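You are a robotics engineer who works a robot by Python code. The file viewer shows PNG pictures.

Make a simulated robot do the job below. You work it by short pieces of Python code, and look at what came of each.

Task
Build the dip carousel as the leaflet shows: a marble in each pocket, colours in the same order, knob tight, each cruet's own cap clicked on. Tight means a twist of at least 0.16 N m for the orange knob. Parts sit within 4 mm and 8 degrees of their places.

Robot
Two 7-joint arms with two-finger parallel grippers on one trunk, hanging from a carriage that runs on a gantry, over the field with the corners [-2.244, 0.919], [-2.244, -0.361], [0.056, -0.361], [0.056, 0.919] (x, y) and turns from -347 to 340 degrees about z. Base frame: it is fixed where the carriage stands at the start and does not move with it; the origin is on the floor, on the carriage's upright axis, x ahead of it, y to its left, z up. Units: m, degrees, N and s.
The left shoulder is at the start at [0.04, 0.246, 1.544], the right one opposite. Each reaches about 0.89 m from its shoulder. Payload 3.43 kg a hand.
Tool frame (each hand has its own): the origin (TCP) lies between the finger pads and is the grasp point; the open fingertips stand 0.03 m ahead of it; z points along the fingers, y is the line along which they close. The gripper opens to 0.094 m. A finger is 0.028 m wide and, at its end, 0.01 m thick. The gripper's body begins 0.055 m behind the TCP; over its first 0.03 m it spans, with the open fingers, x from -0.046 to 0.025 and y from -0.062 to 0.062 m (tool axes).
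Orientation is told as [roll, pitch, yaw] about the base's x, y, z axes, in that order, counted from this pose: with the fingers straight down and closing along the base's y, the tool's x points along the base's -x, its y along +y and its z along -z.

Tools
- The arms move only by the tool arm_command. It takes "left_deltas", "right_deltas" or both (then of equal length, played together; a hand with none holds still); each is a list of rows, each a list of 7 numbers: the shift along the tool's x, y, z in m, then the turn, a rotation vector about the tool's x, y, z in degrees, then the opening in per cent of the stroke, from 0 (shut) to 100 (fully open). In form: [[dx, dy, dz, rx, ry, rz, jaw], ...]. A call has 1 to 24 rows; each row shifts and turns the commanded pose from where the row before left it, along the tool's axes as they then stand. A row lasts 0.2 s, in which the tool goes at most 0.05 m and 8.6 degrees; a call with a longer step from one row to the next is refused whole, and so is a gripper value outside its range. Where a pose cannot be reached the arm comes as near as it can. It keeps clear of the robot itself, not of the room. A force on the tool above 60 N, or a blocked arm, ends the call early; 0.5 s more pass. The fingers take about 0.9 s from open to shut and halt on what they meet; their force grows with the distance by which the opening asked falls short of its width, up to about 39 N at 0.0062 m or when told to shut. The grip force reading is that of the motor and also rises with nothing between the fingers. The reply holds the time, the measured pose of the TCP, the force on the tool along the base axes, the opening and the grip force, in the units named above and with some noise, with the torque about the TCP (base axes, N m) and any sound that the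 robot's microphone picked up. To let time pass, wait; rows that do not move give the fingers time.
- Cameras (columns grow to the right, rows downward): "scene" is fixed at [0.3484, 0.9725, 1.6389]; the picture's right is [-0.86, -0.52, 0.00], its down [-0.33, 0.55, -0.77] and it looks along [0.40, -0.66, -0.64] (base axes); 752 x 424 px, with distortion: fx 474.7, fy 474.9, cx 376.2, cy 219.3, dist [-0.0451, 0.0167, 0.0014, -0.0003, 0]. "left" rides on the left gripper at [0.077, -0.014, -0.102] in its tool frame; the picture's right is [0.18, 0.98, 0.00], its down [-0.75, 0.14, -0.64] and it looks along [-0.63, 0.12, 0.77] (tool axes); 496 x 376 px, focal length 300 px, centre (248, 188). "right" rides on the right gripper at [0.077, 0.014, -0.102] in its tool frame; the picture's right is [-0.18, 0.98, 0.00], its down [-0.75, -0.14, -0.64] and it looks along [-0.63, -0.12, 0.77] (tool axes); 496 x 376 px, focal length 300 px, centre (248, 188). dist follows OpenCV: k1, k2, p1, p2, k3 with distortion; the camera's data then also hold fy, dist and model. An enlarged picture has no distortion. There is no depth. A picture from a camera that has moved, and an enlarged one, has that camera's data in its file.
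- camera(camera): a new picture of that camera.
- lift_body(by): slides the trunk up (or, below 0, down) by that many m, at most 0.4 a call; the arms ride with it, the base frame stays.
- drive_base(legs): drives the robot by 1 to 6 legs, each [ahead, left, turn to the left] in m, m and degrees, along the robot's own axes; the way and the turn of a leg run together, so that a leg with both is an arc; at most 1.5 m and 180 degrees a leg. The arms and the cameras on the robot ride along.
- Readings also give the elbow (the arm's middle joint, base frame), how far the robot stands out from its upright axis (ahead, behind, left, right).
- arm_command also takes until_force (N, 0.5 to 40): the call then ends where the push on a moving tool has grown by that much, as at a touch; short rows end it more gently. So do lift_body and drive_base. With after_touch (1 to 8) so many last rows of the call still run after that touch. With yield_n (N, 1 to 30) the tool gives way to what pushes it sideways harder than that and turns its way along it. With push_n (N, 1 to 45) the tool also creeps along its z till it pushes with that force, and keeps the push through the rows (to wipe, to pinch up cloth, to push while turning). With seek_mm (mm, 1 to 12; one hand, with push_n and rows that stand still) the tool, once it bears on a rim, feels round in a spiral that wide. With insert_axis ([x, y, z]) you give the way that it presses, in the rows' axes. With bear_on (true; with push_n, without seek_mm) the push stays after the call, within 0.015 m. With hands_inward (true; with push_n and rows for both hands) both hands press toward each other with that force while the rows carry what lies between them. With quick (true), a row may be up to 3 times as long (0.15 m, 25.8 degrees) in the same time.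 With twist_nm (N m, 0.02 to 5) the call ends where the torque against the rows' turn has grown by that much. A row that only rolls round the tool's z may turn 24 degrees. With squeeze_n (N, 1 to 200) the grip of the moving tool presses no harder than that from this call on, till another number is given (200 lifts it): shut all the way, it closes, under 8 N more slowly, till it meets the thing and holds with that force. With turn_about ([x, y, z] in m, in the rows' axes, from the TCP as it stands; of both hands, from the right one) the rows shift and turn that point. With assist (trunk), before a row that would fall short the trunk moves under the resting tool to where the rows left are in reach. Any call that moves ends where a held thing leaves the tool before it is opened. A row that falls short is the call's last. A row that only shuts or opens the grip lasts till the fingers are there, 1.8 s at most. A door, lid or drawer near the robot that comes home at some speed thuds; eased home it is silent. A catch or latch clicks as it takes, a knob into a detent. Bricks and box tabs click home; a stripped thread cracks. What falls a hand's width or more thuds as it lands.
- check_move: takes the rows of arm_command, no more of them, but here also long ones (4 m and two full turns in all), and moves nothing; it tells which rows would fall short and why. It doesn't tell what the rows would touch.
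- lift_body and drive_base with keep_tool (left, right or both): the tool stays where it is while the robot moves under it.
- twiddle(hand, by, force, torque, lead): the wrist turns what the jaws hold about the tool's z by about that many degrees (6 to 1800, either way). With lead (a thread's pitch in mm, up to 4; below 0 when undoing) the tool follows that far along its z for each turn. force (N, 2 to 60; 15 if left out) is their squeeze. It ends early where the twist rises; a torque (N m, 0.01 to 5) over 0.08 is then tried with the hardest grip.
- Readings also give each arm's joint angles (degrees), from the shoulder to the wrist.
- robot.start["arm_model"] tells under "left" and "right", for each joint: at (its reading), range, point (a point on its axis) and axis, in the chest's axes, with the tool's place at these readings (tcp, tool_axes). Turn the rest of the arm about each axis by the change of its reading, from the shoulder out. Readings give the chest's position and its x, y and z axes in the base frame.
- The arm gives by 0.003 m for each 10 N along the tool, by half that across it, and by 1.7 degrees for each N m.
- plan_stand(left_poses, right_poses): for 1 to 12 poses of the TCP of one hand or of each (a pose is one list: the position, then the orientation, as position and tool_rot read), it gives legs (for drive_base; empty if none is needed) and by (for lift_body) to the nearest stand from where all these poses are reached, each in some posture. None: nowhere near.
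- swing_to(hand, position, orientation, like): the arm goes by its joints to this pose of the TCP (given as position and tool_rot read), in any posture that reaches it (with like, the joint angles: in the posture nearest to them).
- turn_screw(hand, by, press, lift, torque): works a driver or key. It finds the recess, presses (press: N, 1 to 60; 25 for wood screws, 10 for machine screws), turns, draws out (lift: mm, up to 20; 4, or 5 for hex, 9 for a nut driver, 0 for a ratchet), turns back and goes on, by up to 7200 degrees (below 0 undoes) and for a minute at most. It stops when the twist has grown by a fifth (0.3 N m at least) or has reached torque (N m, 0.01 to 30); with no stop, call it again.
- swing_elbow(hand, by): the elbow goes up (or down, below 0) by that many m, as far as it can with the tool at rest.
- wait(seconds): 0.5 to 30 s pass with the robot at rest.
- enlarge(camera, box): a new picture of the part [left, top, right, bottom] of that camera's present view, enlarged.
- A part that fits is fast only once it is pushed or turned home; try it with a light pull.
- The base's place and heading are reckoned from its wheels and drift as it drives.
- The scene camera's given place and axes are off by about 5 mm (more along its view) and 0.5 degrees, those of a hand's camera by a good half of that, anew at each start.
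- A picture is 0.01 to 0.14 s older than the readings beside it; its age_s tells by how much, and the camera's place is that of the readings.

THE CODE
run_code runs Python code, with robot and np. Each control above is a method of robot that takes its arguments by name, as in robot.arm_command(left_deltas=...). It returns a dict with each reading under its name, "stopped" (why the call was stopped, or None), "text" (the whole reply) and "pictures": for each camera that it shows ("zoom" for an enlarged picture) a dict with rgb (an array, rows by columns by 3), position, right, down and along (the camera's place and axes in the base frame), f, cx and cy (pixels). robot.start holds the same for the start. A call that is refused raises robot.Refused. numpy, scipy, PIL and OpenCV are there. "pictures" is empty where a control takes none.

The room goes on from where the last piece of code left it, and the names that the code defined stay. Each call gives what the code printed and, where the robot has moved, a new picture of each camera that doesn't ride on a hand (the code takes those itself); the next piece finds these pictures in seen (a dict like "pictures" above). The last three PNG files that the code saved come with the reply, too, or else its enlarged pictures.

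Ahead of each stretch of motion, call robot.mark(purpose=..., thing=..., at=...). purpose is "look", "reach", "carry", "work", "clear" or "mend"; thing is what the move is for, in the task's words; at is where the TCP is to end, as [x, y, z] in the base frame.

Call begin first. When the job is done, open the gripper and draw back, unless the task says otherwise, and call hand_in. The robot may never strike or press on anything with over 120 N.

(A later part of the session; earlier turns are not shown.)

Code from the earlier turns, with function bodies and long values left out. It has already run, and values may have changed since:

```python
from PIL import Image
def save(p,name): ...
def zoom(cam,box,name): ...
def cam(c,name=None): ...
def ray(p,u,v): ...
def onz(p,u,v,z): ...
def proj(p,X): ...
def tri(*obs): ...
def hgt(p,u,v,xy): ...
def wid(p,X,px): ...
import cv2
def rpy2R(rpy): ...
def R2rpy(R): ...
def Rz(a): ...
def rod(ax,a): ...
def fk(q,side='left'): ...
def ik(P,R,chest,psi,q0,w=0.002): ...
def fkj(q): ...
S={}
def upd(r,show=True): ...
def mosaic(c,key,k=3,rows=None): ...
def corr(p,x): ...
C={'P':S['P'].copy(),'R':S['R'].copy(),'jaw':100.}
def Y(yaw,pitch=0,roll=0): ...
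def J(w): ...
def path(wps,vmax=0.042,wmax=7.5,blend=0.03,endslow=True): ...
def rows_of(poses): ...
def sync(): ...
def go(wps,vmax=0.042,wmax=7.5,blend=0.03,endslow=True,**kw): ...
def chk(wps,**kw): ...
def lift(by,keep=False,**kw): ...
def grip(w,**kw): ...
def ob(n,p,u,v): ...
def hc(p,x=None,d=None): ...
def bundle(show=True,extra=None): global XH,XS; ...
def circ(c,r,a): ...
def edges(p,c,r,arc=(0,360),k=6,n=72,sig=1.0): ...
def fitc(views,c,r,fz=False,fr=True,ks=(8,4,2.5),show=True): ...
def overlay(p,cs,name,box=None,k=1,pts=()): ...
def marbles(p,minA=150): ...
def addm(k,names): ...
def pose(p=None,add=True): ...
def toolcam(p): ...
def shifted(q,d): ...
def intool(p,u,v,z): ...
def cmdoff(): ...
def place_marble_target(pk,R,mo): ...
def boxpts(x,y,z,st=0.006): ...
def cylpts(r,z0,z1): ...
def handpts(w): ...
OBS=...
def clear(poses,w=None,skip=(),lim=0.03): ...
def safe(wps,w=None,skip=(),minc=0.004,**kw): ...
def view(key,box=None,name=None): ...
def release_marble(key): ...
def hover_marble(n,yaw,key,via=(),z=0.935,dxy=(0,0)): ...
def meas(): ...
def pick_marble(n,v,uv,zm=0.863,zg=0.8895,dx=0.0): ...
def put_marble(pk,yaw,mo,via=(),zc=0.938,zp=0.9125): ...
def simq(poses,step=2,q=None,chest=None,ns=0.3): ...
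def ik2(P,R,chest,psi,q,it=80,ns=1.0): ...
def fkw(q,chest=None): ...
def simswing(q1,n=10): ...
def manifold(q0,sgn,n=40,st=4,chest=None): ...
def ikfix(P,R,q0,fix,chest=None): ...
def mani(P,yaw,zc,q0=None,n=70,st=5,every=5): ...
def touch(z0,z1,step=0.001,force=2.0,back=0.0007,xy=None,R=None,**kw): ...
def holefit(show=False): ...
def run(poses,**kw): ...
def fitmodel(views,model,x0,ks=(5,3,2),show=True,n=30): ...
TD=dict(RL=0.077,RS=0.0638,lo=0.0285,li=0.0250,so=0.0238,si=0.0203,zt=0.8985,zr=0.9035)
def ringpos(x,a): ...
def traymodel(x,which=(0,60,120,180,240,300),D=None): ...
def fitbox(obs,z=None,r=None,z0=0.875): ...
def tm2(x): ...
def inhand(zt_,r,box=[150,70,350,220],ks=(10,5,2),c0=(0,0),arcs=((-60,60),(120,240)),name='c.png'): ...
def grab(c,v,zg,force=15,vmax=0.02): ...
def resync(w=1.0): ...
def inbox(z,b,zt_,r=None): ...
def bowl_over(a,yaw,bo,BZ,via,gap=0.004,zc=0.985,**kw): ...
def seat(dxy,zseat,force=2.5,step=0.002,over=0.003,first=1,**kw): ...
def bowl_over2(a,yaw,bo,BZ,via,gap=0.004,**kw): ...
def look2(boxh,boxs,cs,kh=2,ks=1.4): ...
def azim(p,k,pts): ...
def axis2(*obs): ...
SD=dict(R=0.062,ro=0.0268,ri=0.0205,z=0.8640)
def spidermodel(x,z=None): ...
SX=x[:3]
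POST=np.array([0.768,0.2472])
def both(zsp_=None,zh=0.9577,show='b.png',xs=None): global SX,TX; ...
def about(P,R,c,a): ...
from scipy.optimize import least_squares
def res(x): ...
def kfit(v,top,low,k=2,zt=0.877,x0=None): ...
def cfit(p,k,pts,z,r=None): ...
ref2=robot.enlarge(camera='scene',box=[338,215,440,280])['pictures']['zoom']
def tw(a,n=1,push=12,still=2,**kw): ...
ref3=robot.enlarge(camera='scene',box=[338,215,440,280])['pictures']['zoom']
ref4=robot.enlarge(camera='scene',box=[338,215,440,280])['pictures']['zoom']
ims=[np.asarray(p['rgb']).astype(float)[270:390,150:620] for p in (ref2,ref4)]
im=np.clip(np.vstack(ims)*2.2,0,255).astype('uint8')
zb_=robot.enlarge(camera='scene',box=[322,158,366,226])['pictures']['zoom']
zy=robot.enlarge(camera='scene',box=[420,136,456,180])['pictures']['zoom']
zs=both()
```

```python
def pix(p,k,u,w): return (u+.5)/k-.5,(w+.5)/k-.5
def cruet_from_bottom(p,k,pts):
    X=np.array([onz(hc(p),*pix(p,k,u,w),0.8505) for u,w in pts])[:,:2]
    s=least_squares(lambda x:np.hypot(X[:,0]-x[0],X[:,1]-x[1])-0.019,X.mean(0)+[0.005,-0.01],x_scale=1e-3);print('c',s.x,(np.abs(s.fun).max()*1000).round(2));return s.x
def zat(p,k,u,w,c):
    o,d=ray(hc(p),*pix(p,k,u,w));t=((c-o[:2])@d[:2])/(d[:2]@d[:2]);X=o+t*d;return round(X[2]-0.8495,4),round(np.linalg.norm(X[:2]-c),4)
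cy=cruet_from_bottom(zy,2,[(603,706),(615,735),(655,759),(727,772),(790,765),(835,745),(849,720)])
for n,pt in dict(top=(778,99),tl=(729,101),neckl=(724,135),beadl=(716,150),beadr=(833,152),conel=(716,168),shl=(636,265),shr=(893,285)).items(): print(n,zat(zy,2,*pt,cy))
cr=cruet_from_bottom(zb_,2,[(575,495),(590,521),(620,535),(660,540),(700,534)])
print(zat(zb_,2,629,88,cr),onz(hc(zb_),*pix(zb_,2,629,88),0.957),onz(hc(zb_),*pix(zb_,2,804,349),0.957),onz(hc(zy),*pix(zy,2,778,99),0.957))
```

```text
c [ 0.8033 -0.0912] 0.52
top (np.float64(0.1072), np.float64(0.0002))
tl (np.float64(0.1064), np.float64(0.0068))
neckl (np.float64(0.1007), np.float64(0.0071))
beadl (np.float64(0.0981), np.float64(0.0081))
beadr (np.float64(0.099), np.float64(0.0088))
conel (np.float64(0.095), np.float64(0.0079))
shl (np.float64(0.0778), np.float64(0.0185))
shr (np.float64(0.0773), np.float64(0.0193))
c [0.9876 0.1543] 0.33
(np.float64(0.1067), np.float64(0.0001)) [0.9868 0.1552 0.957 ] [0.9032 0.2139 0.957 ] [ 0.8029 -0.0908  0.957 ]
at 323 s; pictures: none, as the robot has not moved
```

```python
TX=np.array([0.7675,0.2490,-2.6]);TX=fitmodel([zs],lambda x:traymodel(x,(0,120,240)),TX,ks=(3,2,2));print(SX,TD,SD)
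overlay(zs,[(c,r) for c,r,_ in traymodel(TX,(0,120,240))],'b.png',k=1.5)
OBS['knob']=(0.7677,0.2472,0.018,1.057)
for k_,c in (('ycr',cy),('rcr',(0.987,0.155)),('bcr',(0.9032,0.2139))):
    OBS[k_]=(c[0],c[1],0.0195,0.937);OBS[k_+'n']=(c[0],c[1],0.009,0.957)
C['P']=meas();C['R']=Rz(0.3)@S['R'];C['jaw']=J(0.05)
wps=[([0.7683,0.2465,1.11],Y(85)),([0.83,0.232,1.15],Y(115),J(0.04)),([0.9032,0.2139,1.16],Y(150),J(0.034))]
ps=path(wps,wmax=8);simq(ps);print(robot.check_move(left_deltas=rows_of(ps))['text']);clear(ps)
```

```text
fit [ 0.7658  0.2507 -2.9305] med 0.43 n 203
[ 0.7669  0.2491 -1.547 ] {'RL': np.float64(0.07599603702743336), 'RS': np.float64(0.06199936840301272), 'lo': np.float64(0.0282446466728062), 'li': np.float64(0.02518127789422755), 'so': 0.0235, 'si': 0.0203, 'zt': 0.8985, 'zr': 0.9035} {'R': np.float64(0.061961251325440454), 'ro': np.float64(0.026466412178987216), 'ri': np.float64(0.020424589360239703), 'z': 0.864}
0 [0.768 0.247 1.091] [ -29.   92.  -41.   73.  -21.   18. -129.] 0.0 0.0 elb [0.6  0.27 1.6 ] j5 [0.748 0.235 1.355]
2 [0.792 0.241 1.125] [ -26.   97.  -44.   73.  -22.   22. -112.] 0.0 0.0 elb [0.61 0.26 1.62] j5 [0.767 0.227 1.388]
4 [0.824 0.233 1.144] [ -22.   94.  -37.   66.  -33.   24. -106.] 0.0 0.0 elb [0.6  0.26 1.61] j5 [0.798 0.214 1.405]
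6 [0.855 0.226 1.153] [  -3.   82.  -30.   47.  -59.   16. -115.] 0.0 0.0 elb [0.6  0.26 1.55] j5 [0.845 0.207 1.419]
8 [0.887 0.218 1.158] [  43.   70.  -76.   17.  -65.   24. -113.] 0.0001 0.0 elb [0.61 0.18 1.52] j5 [0.878 0.187 1.419]
10 [0.903 0.214 1.16 ] [  52.   68. -108.   17.  -52.   43.  -89.] 0.0 0.0 elb [0.61 0.16 1.51] j5 [0.876 0.168 1.407]
every row is in reach
clear {'post/fingers': (0.0201, 0), 'sleeve/fingers': (0.0236, 0), 'knob/fingers': (0.0065, 0)}
at 323 s; pictures: scene, b.png
```

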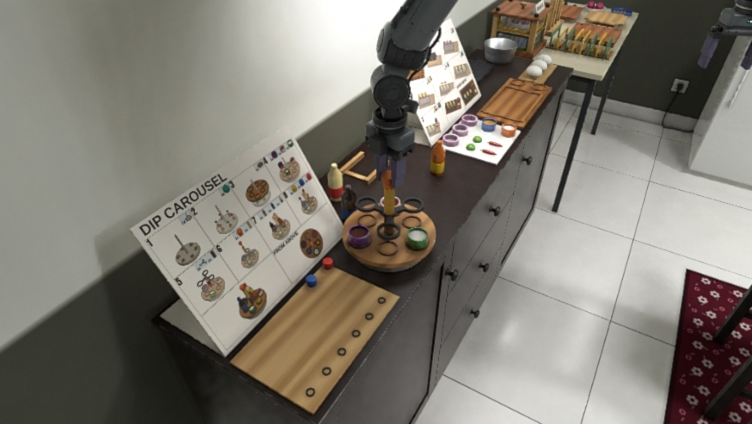

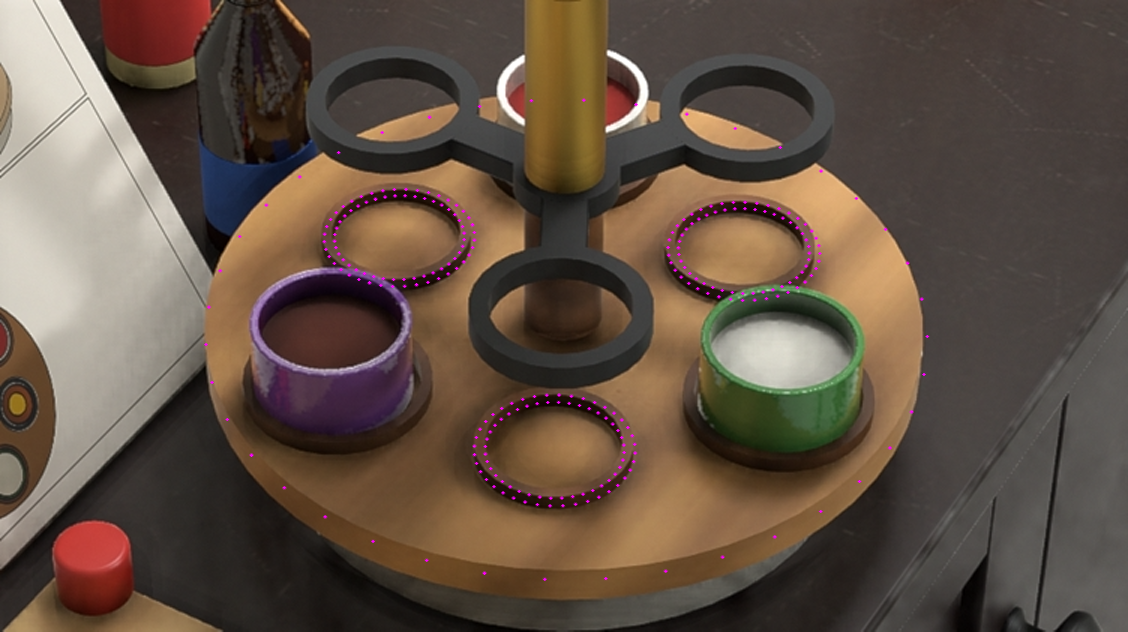

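```python
robot.mark(purpose='clear',thing='orange knob',at=[0.7683,0.2465,1.11])
r=upd(robot.arm_command(left_deltas=[[0,0,0,0,0,0,J(0.052)]]))
C['P']=meas();C['R']=Rz(0.3)@S['R'];C['jaw']=J(0.052)
robot.mark(purpose='reach',thing='blue-label cruet',at=[0.9032,0.2139,0.977])
wps=[([0.7683,0.2465,1.112],Y(85)),([0.83,0.232,1.15],Y(118),J(0.04)),([0.9032,0.2139,1.165],Y(150),J(0.034))]
r=safe(wps,wmax=7.6,minc=0.003)
zs=robot.enlarge(camera='scene',box=[338,160,440,272])['pictures']['zoom'];overlay(zs,[],'b.png',k=1.5)
```

```text
t 324.5 stop None P [0.768  0.2462 1.0706] rot [0.1, 0.1, 77.5] F [-1.3, -0.1, 1.1] T [-0.04, -0.02, -0.01] w 0.0519 gf 0.1 q [ -25.2   86.6  -38.9   68.4  -27.1   16.4 -139.4] elb [0.5944, 0.2752, 1.5687] chest [0.0485 0.0632 1.6143] {}
clear {'post/fingers': (0.0214, 0), 'sleeve/fingers': (0.0247, 0), 'knob/fingers': (0.0077, 0)}
t 327.8 stop None P [0.9032 0.2135 1.1614] rot [0.3, 0.0, 149.0] F [0.6, 0.1, -0.5] T [-0.03, -0.02, 0.02] w 0.035 gf 0.1 q [  52.4   67.3 -108.8   15.6  -52.4   44.4  -90.2] elb [0.6113, 0.1588, 1.5112] chest [0.0482 0.0619 1.6143] {}
   rows 11 err mm [ 0.  -0.4 -3.6] deg [-0.26  0.15 -1.  ]  ["left joints allow a turn about the tool's z of: [100.0, -260.0]"]
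at 328 s; pictures: scene, b.png
```

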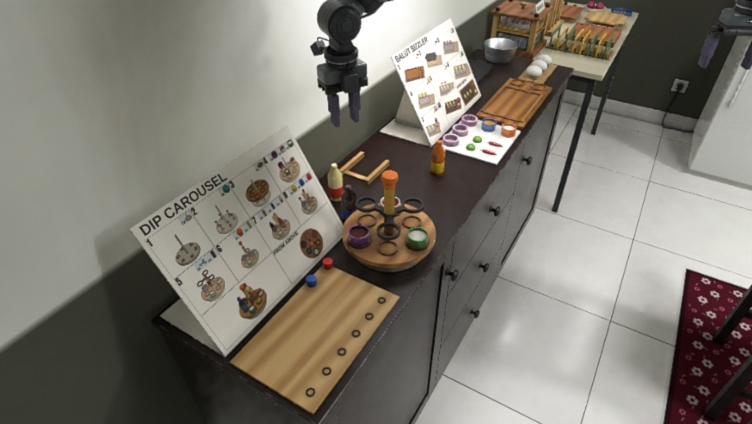

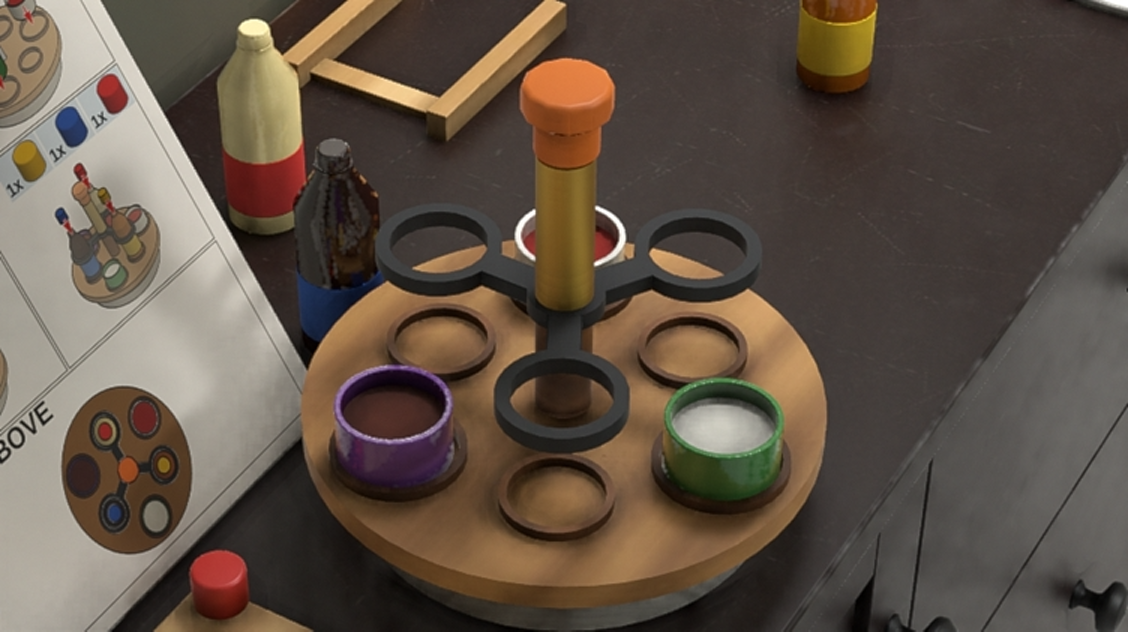

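```python
lift(-0.147)
v=view('bl1',[180,70,320,190],None);print(v['tP'],v['tR'].round(3))
cb=np.array([0.9032,0.2139])
overlay(v,[(np.r_[cb,0.9565],0.007),(np.r_[cb,0.927],0.019)],'a.png',k=2)
zs=robot.enlarge(camera='scene',box=[325,160,375,205])['pictures']['zoom'];overlay(zs,[(np.r_[cb,0.9565],0.007)],'b.png',k=1.4,pts=[meas()+S['R']@[0,0,0.031]])
```

```text
t 330.2 stop None P [0.9028 0.2108 1.0141] rot [0.1, 0.1, 148.9] F [0.0, -0.6, 0.3] T [0.04, 0.0, -0.02] w 0.035 gf 0.1 q [  52.    67.  -108.7   15.1  -52.2   44.6  -90.2] elb [0.6118, 0.1608, 1.3615] chest [0.048  0.0637 1.4679] {}
   err mm [-0.4 -3.1 -3.9]
[0.9023 0.2138 1.0137] [[ 0.857 -0.516 -0.002]
 [-0.516 -0.857 -0.002]
 [-0.     0.003 -1.   ]]
at 330 s; pictures: scene, a.png, b.png
```

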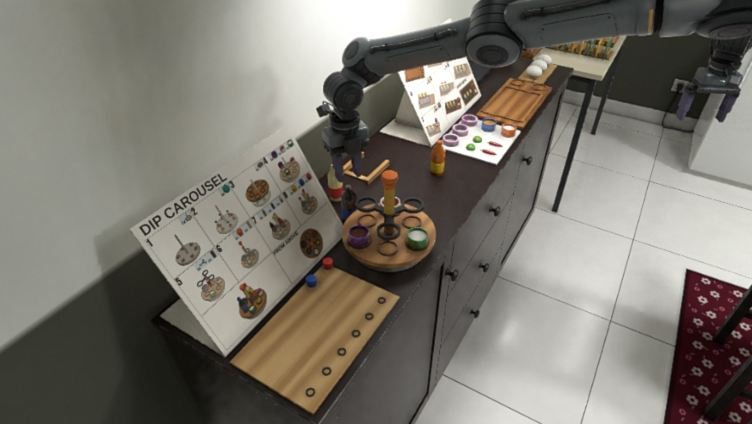

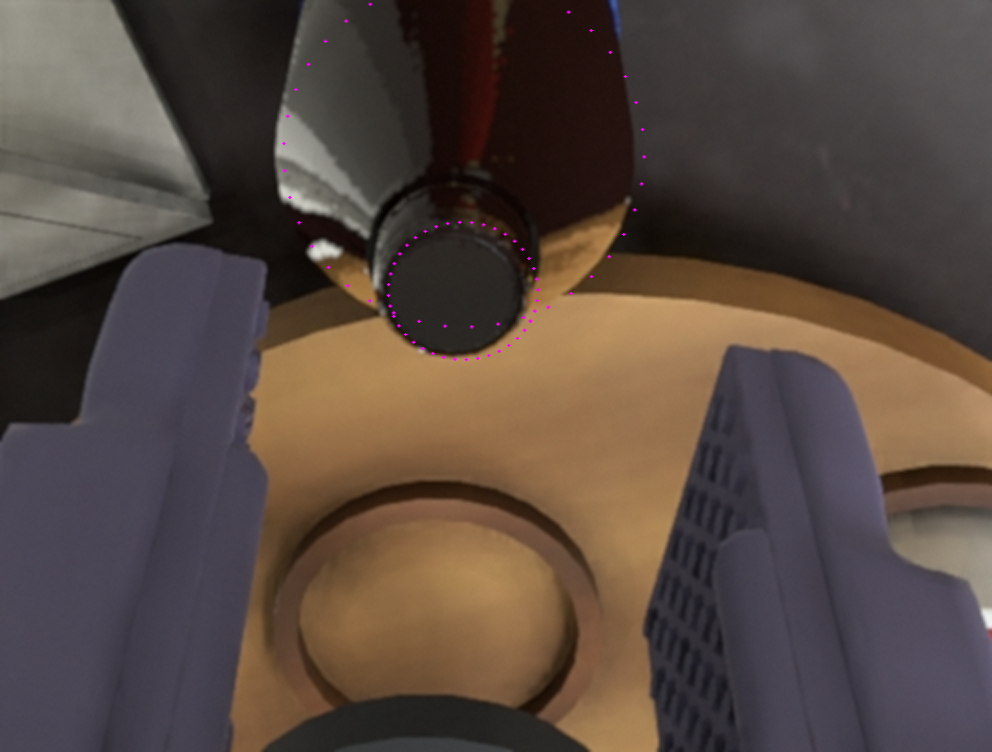

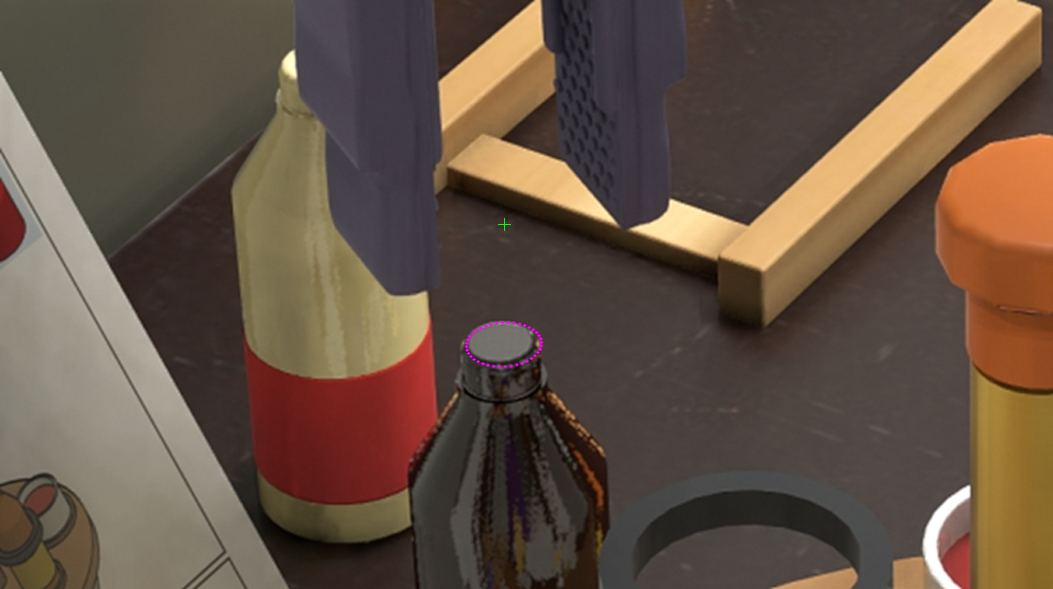

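```python
X=onz(hc(v),*pix(v,2,455,291),0.9565);d=X[:2]-v['tP'][:2];print(X,d)
lift(-0.028)
v1=v;v=view('bl2',[180,110,320,230],None);print(v['tP'])
overlay(v,[(np.r_[X[:2],0.9565],0.007),(np.r_[X[:2],0.927],0.019)],'a.png',k=2)
zs=robot.enlarge(camera='scene',box=[330,172,366,200])['pictures']['zoom'];overlay(zs,[(np.r_[cb,0.9565],0.007)],'b.png',k=1.4,pts=[meas()+S['R']@[sx*0.014,sy*0.0175,0.031] for sx in(-1,1) for sy in (-1,1)])
```

```text
[0.9036 0.2145 0.9565] [0.0012 0.0008]
t 331.2 stop None P [0.9022 0.2128 0.9863] rot [0.2, 0.1, 148.9] F [-0.2, 0.9, 0.3] T [0.02, 0.01, -0.03] w 0.035 gf 0.1 q [  51.7   66.9 -108.9   15.1  -51.6   44.9  -89.6] elb [0.6111, 0.1551, 1.3346] chest [0.0484 0.0622 1.4444] {}
   err mm [-1.  -1.1 -3.7]
[0.9038 0.2146 0.988 ]
at 331 s; pictures: scene, a.png, b.png
```

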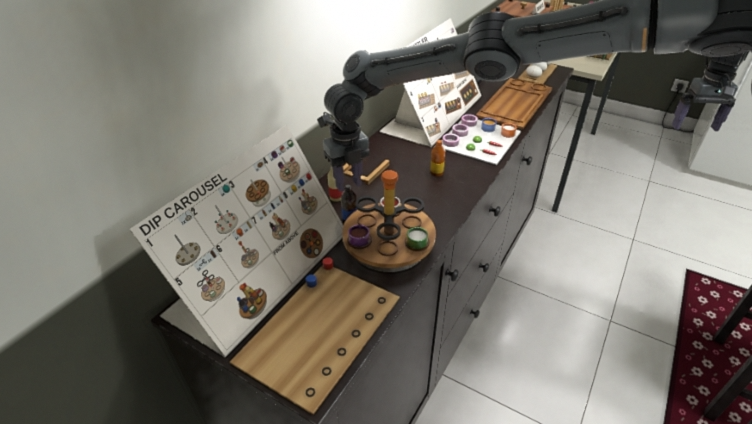

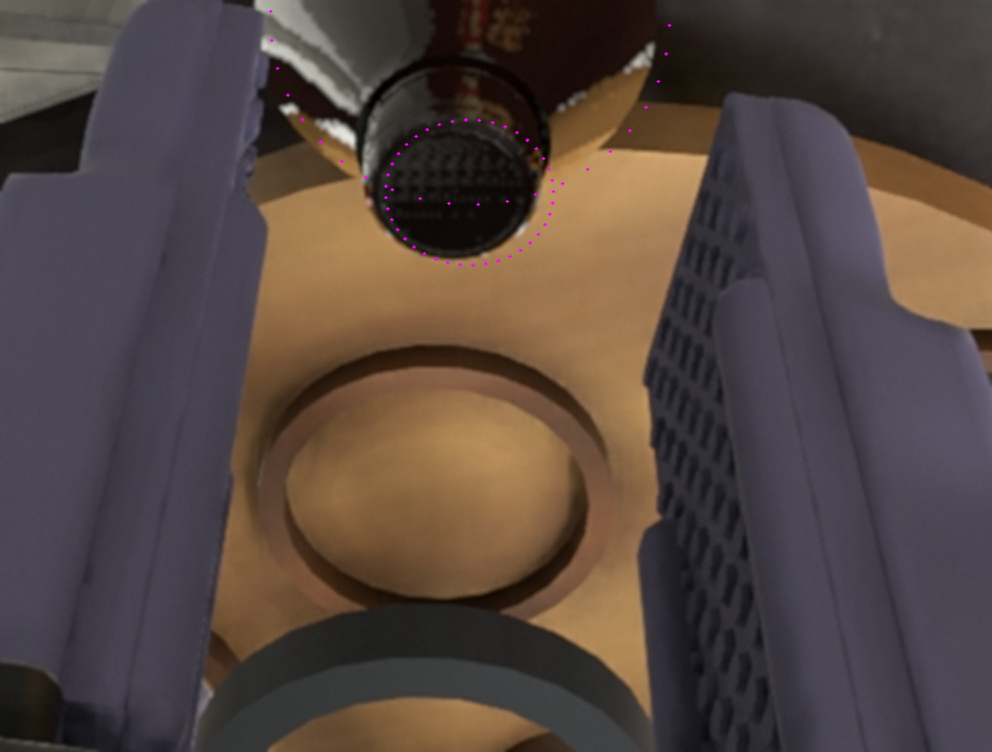

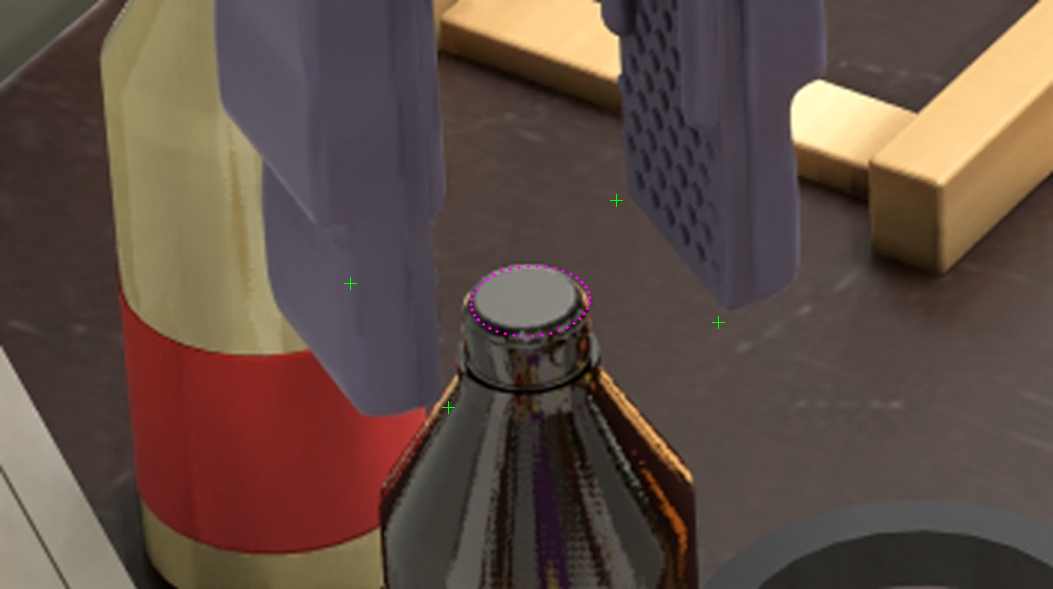

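```python
lift(-0.0105)
zs=robot.enlarge(camera='scene',box=[330,172,366,200])['pictures']['zoom'];overlay(zs,[],'c.png',k=1.4)
print(meas())
```

```text
t 332.1 stop None P [0.9031 0.2113 0.977 ] rot [0.2, 0.1, 148.9] F [0.2, 0.2, 0.0] T [0.0, 0.03, -0.01] w 0.035 gf 0.1 q [  51.8   66.9 -108.6   15.   -52.1   44.6  -90.2] elb [0.6131, 0.1556, 1.324] chest [0.0489 0.0619 1.43  ] {}
   err mm [-0.1 -2.6 -2.5]
[0.9027 0.2116 0.9767]
at 332 s; pictures: scene, c.png
```

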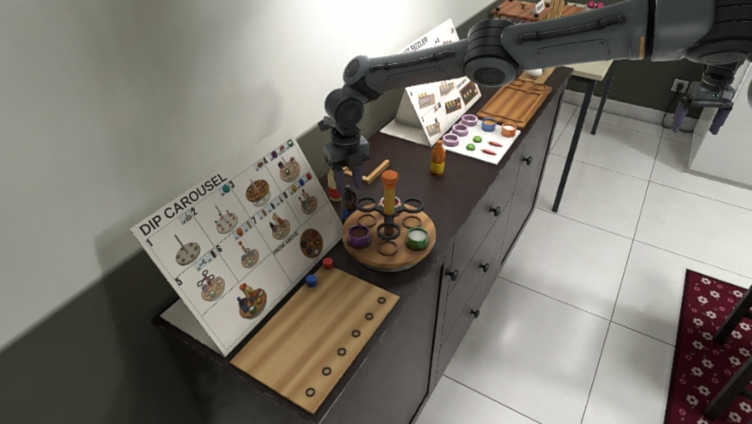

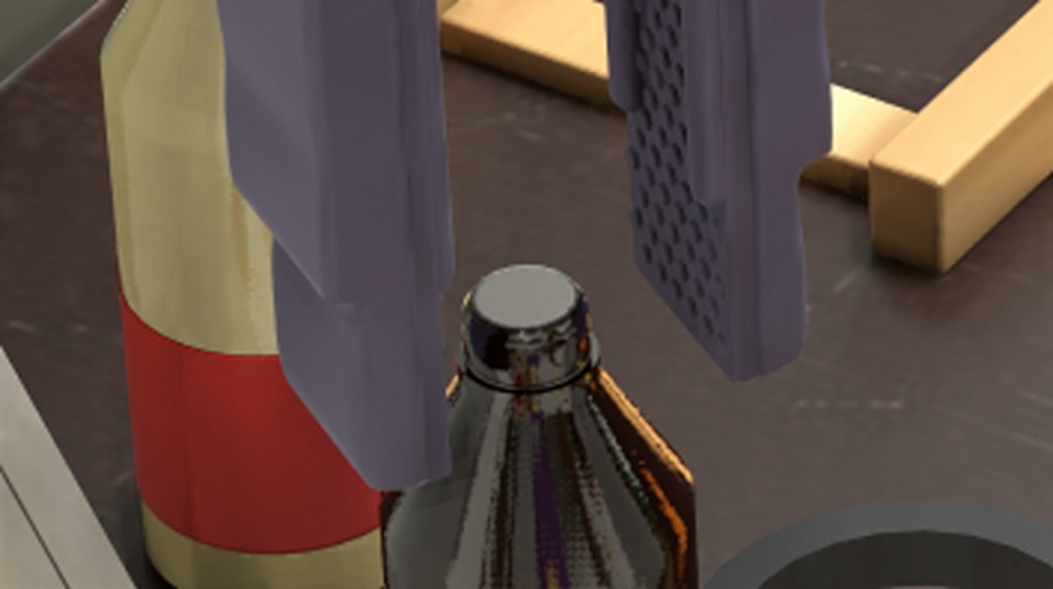

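```python
P1=C['P']+[0.0005,0.0013,0]
r=run([(P1,C['R'],J(0.028)),(P1,C['R'],J(0.024)),(P1,C['R'],0)],squeeze_n=22)
zs=robot.enlarge(camera='scene',box=[330,172,366,226])['pictures']['zoom'];overlay(zs,[],'c.png',k=1.4)
v=view('bl3',[180,60,320,230],None);print(v['tP']);overlay(v,[(v['tP']+v['tR']@[0,0,0.0205],0.007)],'a.png',k=2)
```

```text
t 333.9 stop None P [0.9046 0.2121 0.9747] rot [0.1, 0.0, 149.0] F [-1.6, 0.0, 3.7] T [0.02, 0.0, -0.04] w 0.0158 gf 23.2 q [  51.7   66.8 -109.8   14.9  -51.1   45.5  -89. ] elb [0.6093, 0.1572, 1.3246] chest [0.049 0.062 1.43 ] {}
   rows 3 err mm [ 0.9 -3.1 -4.8] deg [-0.09  0.05 -1.  ] [-0.49, 0.03, 1.65] ["left joints allow a turn about the tool's z of: [110.0, -260.0]"]
[0.9037 0.2144 0.9765]
at 334 s; pictures: scene, c.png, a.png
```

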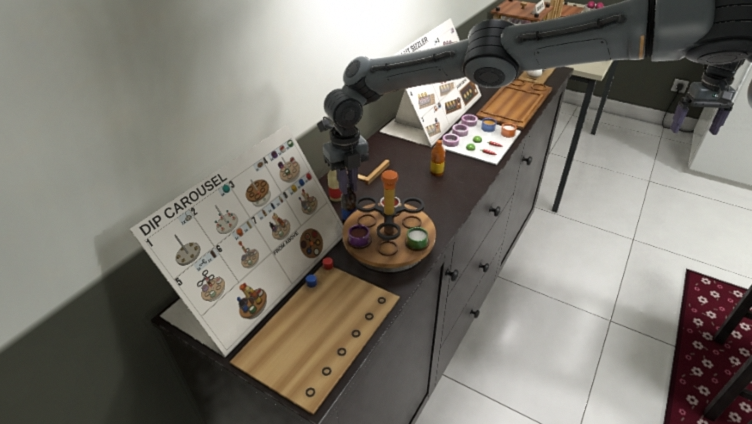

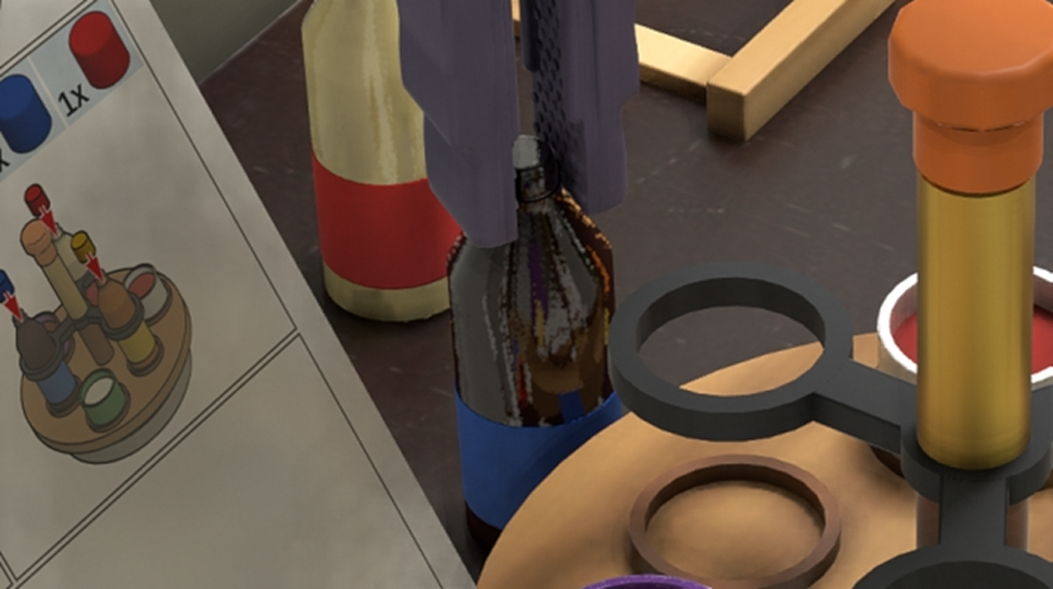

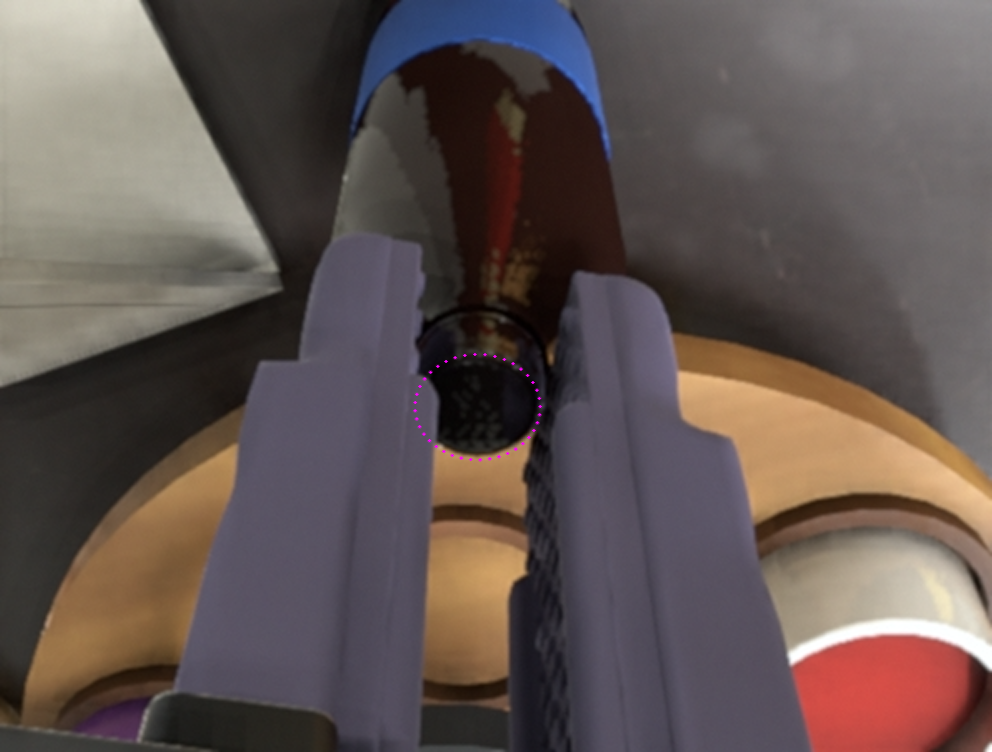

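```python
robot.mark(purpose='carry',thing='blue-label cruet',at=[0.738,0.301,1.025])
lift(0.02)
zs=robot.enlarge(camera='scene',box=[330,166,366,226])['pictures']['zoom'];overlay(zs,[],'c.png',k=1.4)
v=view('bl4',[180,60,320,230],None);print(v['tP']);overlay(v,[(v['tP']+v['tR']@[0,0,0.0205],0.007)],'a.png',k=2)
```

```text
t 334.9 stop None P [0.9024 0.2124 0.9956] rot [0.2, 0.0, 149.0] F [-0.3, 0.1, -1.3] T [-0.02, 0.03, 0.01] w 0.0161 gf 23.2 q [  52.1   67.1 -109.1   15.1  -52.2   44.8  -90.1] elb [0.6107, 0.1588, 1.3402] chest [0.0478 0.0633 1.4485] {}
   err mm [-1.3 -2.8 -3.9]
[0.9027 0.2137 0.9948]
at 335 s; pictures: scene, c.png, a.png
```

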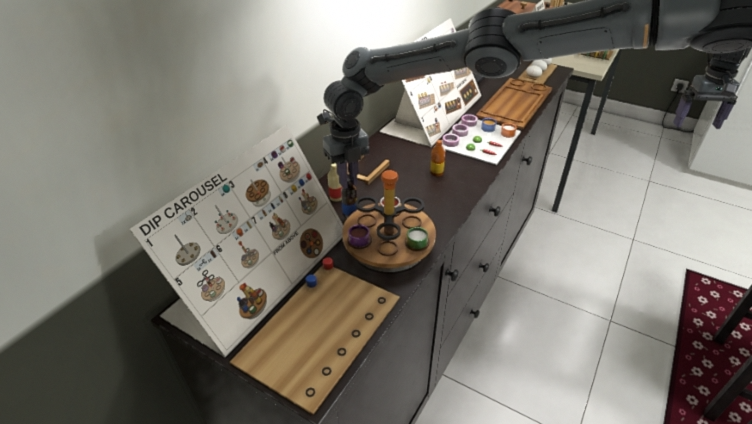

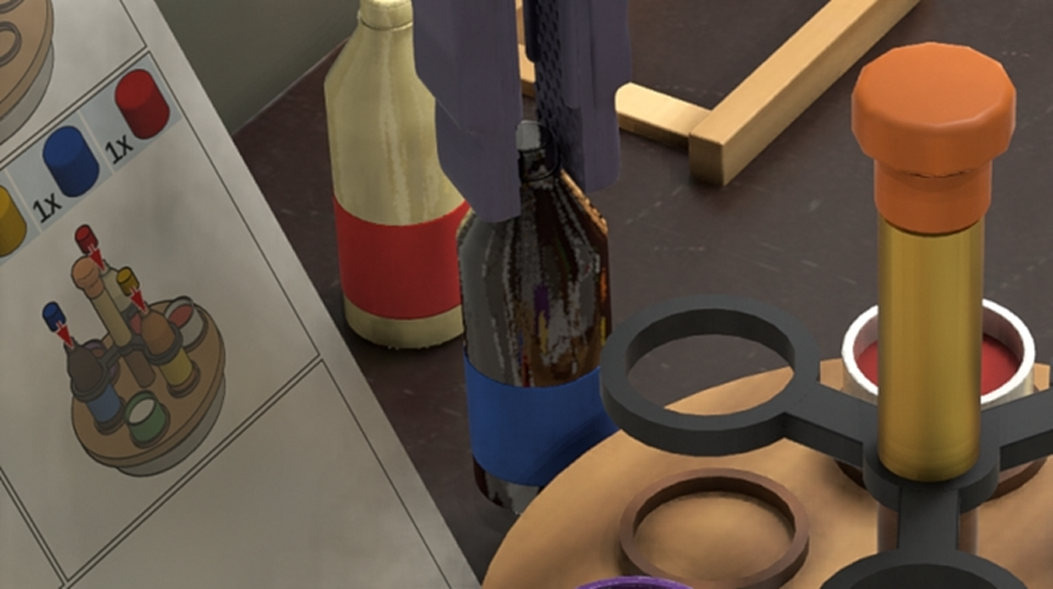

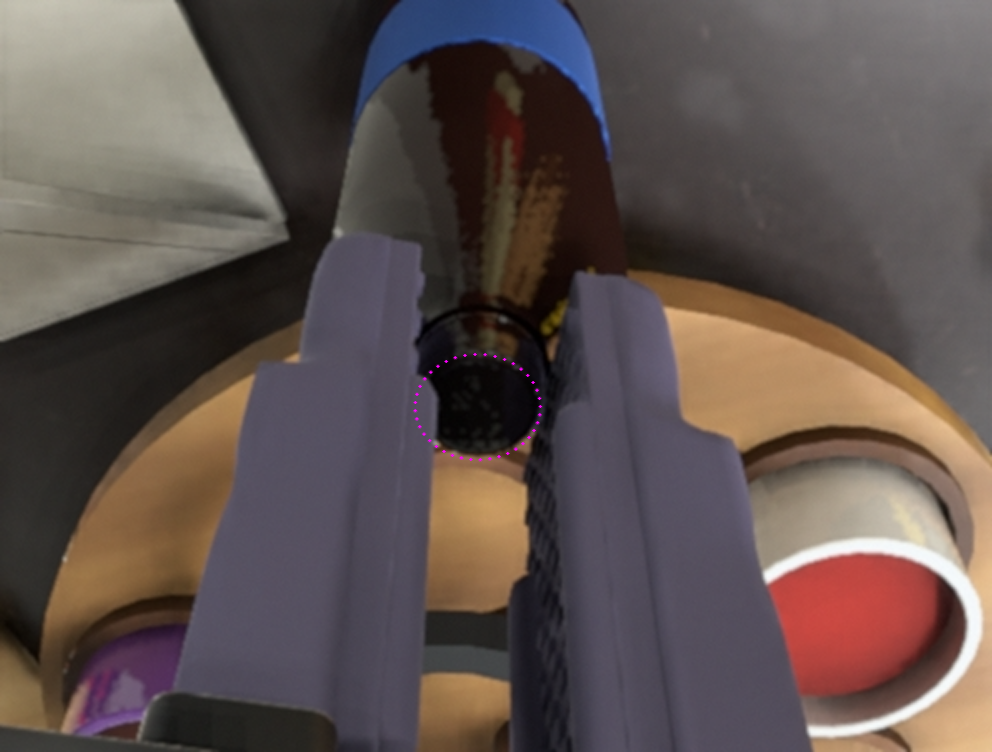

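```python
lift(0.102)
GC=0.1262
del OBS['bcr'],OBS['bcrn']
z=C['P'][2];print(z,meas())
wps=[([0.862,0.285,z],Y(168)),([0.795,0.328,z],Y(190)),([0.7381,0.3022,z-0.003],Y(210)),([0.7381,0.3022,0.9565+GC+0.006],Y(210))]
ps=path(wps,vmax=0.032,blend=0.035);simq(ps);print(robot.check_move(left_deltas=rows_of(ps))['text']);clear(ps,0.016)
print([round(float(np.hypot(*(p[:2]-POST[:2]))),3) for p,_,_ in ps])
```

```text
t 336.7 stop None P [0.9041 0.2136 1.0966] rot [0.2, 0.0, 149.0] F [0.2, -1.0, -1.2] T [-0.01, 0.04, -0.02] w 0.0161 gf 23.1 q [  51.8   66.8 -110.4   15.1  -50.6   45.9  -88.5] elb [0.6076, 0.1572, 1.4453] chest [0.0475 0.0634 1.5522] {}
   err mm [ 0.4 -1.6 -4.9]
1.1015000000000001 [0.904  0.2142 1.0966]
0 [0.896 0.229 1.102] [ 49.  70. -98.  18. -57.  38. -92.] 0.0 0.0 elb [0.61 0.17 1.46] j5 [0.876 0.185 1.353]
2 [0.861 0.281 1.102] [-11.  84. -30.  42. -55.  24. -77.] 0.0 0.0 elb [0.6  0.27 1.5 ] j5 [0.847 0.251 1.363]
4 [0.819 0.313 1.101] [-56.  72.  35.  52. -66.   5. -73.] 0.0 0.0 elb [0.56 0.33 1.48] j5 [0.817 0.306 1.369]
6 [0.775 0.318 1.1  ] [-58.  60.  50.  65. -73.  -9. -60.] 0.0 0.0 elb [0.51 0.37 1.46] j5 [0.778 0.33  1.368]
8 [0.739 0.303 1.098] [-56.  52.  54.  75. -77. -17. -44.] 0.0 0.0 elb [0.48 0.39 1.43] j5 [0.746 0.325 1.362]
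9 [0.738 0.302 1.089] [-55.  52.  53.  74. -76. -18. -45.] 0.0 0.0 elb [0.48 0.39 1.43] j5 [0.744 0.325 1.353]
every row is in reach
clear {'knob/fingers': (0.0264, 9)}
[0.129, 0.112, 0.098, 0.089, 0.083, 0.079, 0.072, 0.064, 0.063, 0.063]
at 337 s; pictures: scene
```

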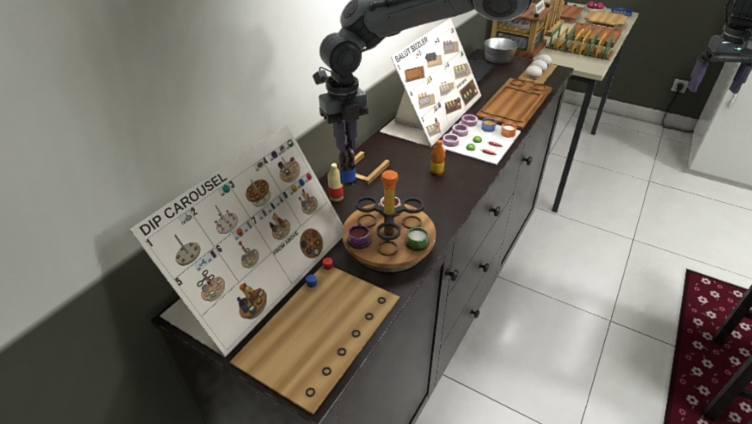

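```python
wps=[([0.862,0.285,z+0.003],Y(168)),([0.795,0.328,z+0.003],Y(190)),([0.7381,0.3022,z-0.002],Y(210)),([0.7381,0.3022,0.9565+GC+0.008],Y(210))]
r=go(wps,vmax=0.019,blend=0.035)
v=view('bl5',[205,15,295,105],None);print(v['tP']);overlay(v,[],'a.png',k=2)
zs=robot.enlarge(camera='scene',box=[365,205,413,260])['pictures']['zoom'];overlay(zs,[],'b.png',k=1.8)
```

```text
t 339.8 stop None P [0.7393 0.3035 1.088 ] rot [0.0, -0.2, -151.4] F [-0.2, -0.9, -2.1] T [-0.01, 0.01, 0.0] w 0.0161 gf 24.3 q [ 27.9 104.2 -99.7  84.7 -19.2  17.8  -5.6] elb [0.5781, 0.3082, 1.5978] chest [0.0476 0.0633 1.5523] {}
   rows 14 err mm [ 1.2  1.3 -2.7] deg [-0.1   0.17 -1.4 ]  ["left joints allow a turn about the tool's z of: [180.0, -190.0]"]
[0.7396 0.3044 1.0869]
at 340 s; pictures: scene, a.png, b.png
```

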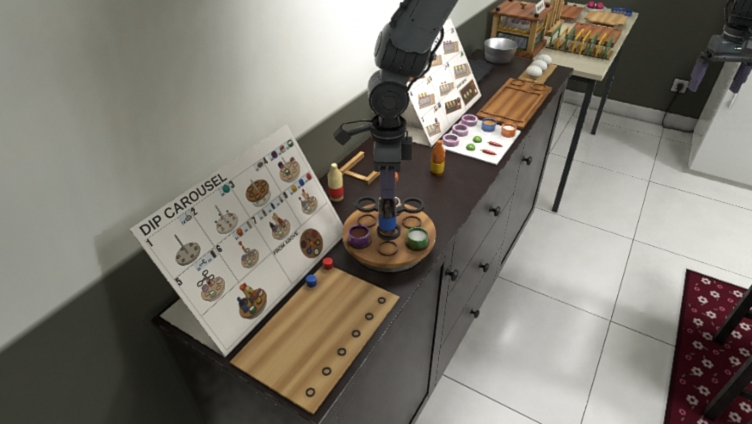

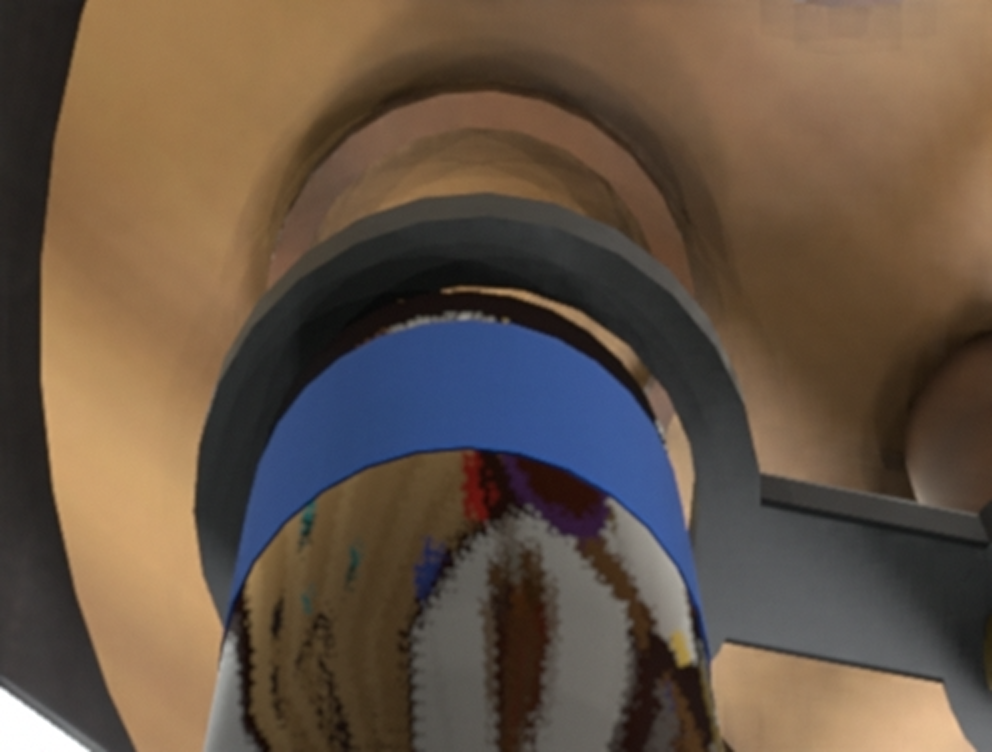

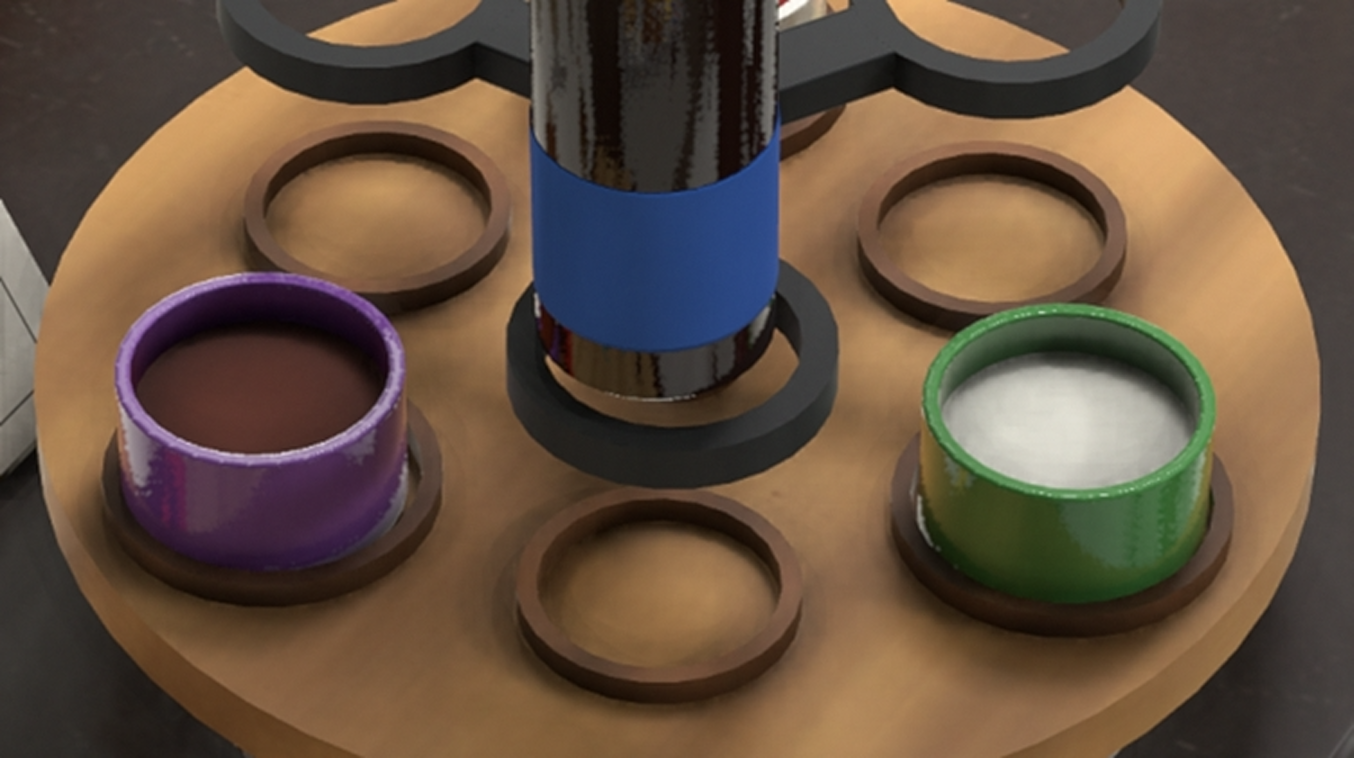

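```python
Xc=axis2(azim(v,2,[(252,490),(690,545)]),azim(zs,1.8,[(533,275),(779,275)]))
Xc2=axis2(azim(v,2,[(212,715),(720,735)]),azim(zs,1.8,[(530,125),(780,125)]))
Xh=axis2(azim(v,2,[(200,440),(758,462)]),azim(zs,1.8,[(506,352),(839,352)]))
Xt=axis2(azim(v,2,[(270,265),(692,280)]),azim(zs,1.8,[(517,592),(803,592)]))
print('to holder',(Xh-Xc)*1000,'to tray',(Xt-Xc)*1000,'tilt',(Xc2-Xc)*1000)
a=cfit(v,2,[(268,290),(285,220),(320,160),(380,112),(440,92),(500,91),(570,108),(630,150),(675,215),(693,280)],0.9035)
b=cfit(v,2,[(196,500),(203,430),(225,365),(265,300),(325,243),(400,206),(480,193),(560,205),(640,246),(700,308),(740,390),(758,465)],0.951)
print(a-b)
```

```text
axis [0.7397 0.3041] r [np.float64(0.0193), np.float64(0.0193)]
  axis [0.7399 0.3043] r [np.float64(0.019), np.float64(0.0192)]
  axis [0.7381 0.3016] r [np.float64(0.0263), np.float64(0.0264)]
  axis [0.7397 0.3023] r [np.float64(0.0233), np.float64(0.0234)]
to holder [-1.6185 -2.5207] to tray [-0.0115 -1.7626] tilt [0.1622 0.242 ]
  c [0.7398 0.3023 0.0234] res mm 0.26
  c [0.7383 0.3015 0.0265] res mm 0.35
[ 0.0016  0.0008 -0.0031]
at 340 s; pictures: none, as the robot has not moved
```

```python
P0=C['P'].copy();xy=P0[:2]+[-0.0010,-0.0021]
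r=run([(np.r_[xy,P0[2]-0.0005],C['R'],0),(np.r_[xy,P0[2]-0.001],C['R'],0)])
v=view('bl5',[205,15,295,105],None);print(v['tP']);overlay(v,[],'a.png',k=2)
zs=robot.enlarge(camera='scene',box=[365,205,413,260])['pictures']['zoom'];overlay(zs,[],'b.png',k=1.8)
```

```text
t 340.5 stop None P [0.7389 0.3007 1.0852] rot [0.1, -0.2, -151.4] F [0.1, -0.6, -2.3] T [-0.01, -0.03, 0.01] w 0.0161 gf 23.1 q [ 27.9 104.  -99.6  84.9 -19.3  17.4  -5.6] elb [0.5781, 0.3082, 1.5978] chest [0.0476 0.0634 1.5522] {}
   rows 2 err mm [ 1.8  0.6 -4.5] deg [-0.19  0.13 -1.4 ]  ["left joints allow a turn about the tool's z of: [180.0, -190.0]"]
[0.7384 0.3017 1.0856]
at 341 s; pictures: scene, a.png, b.png
```

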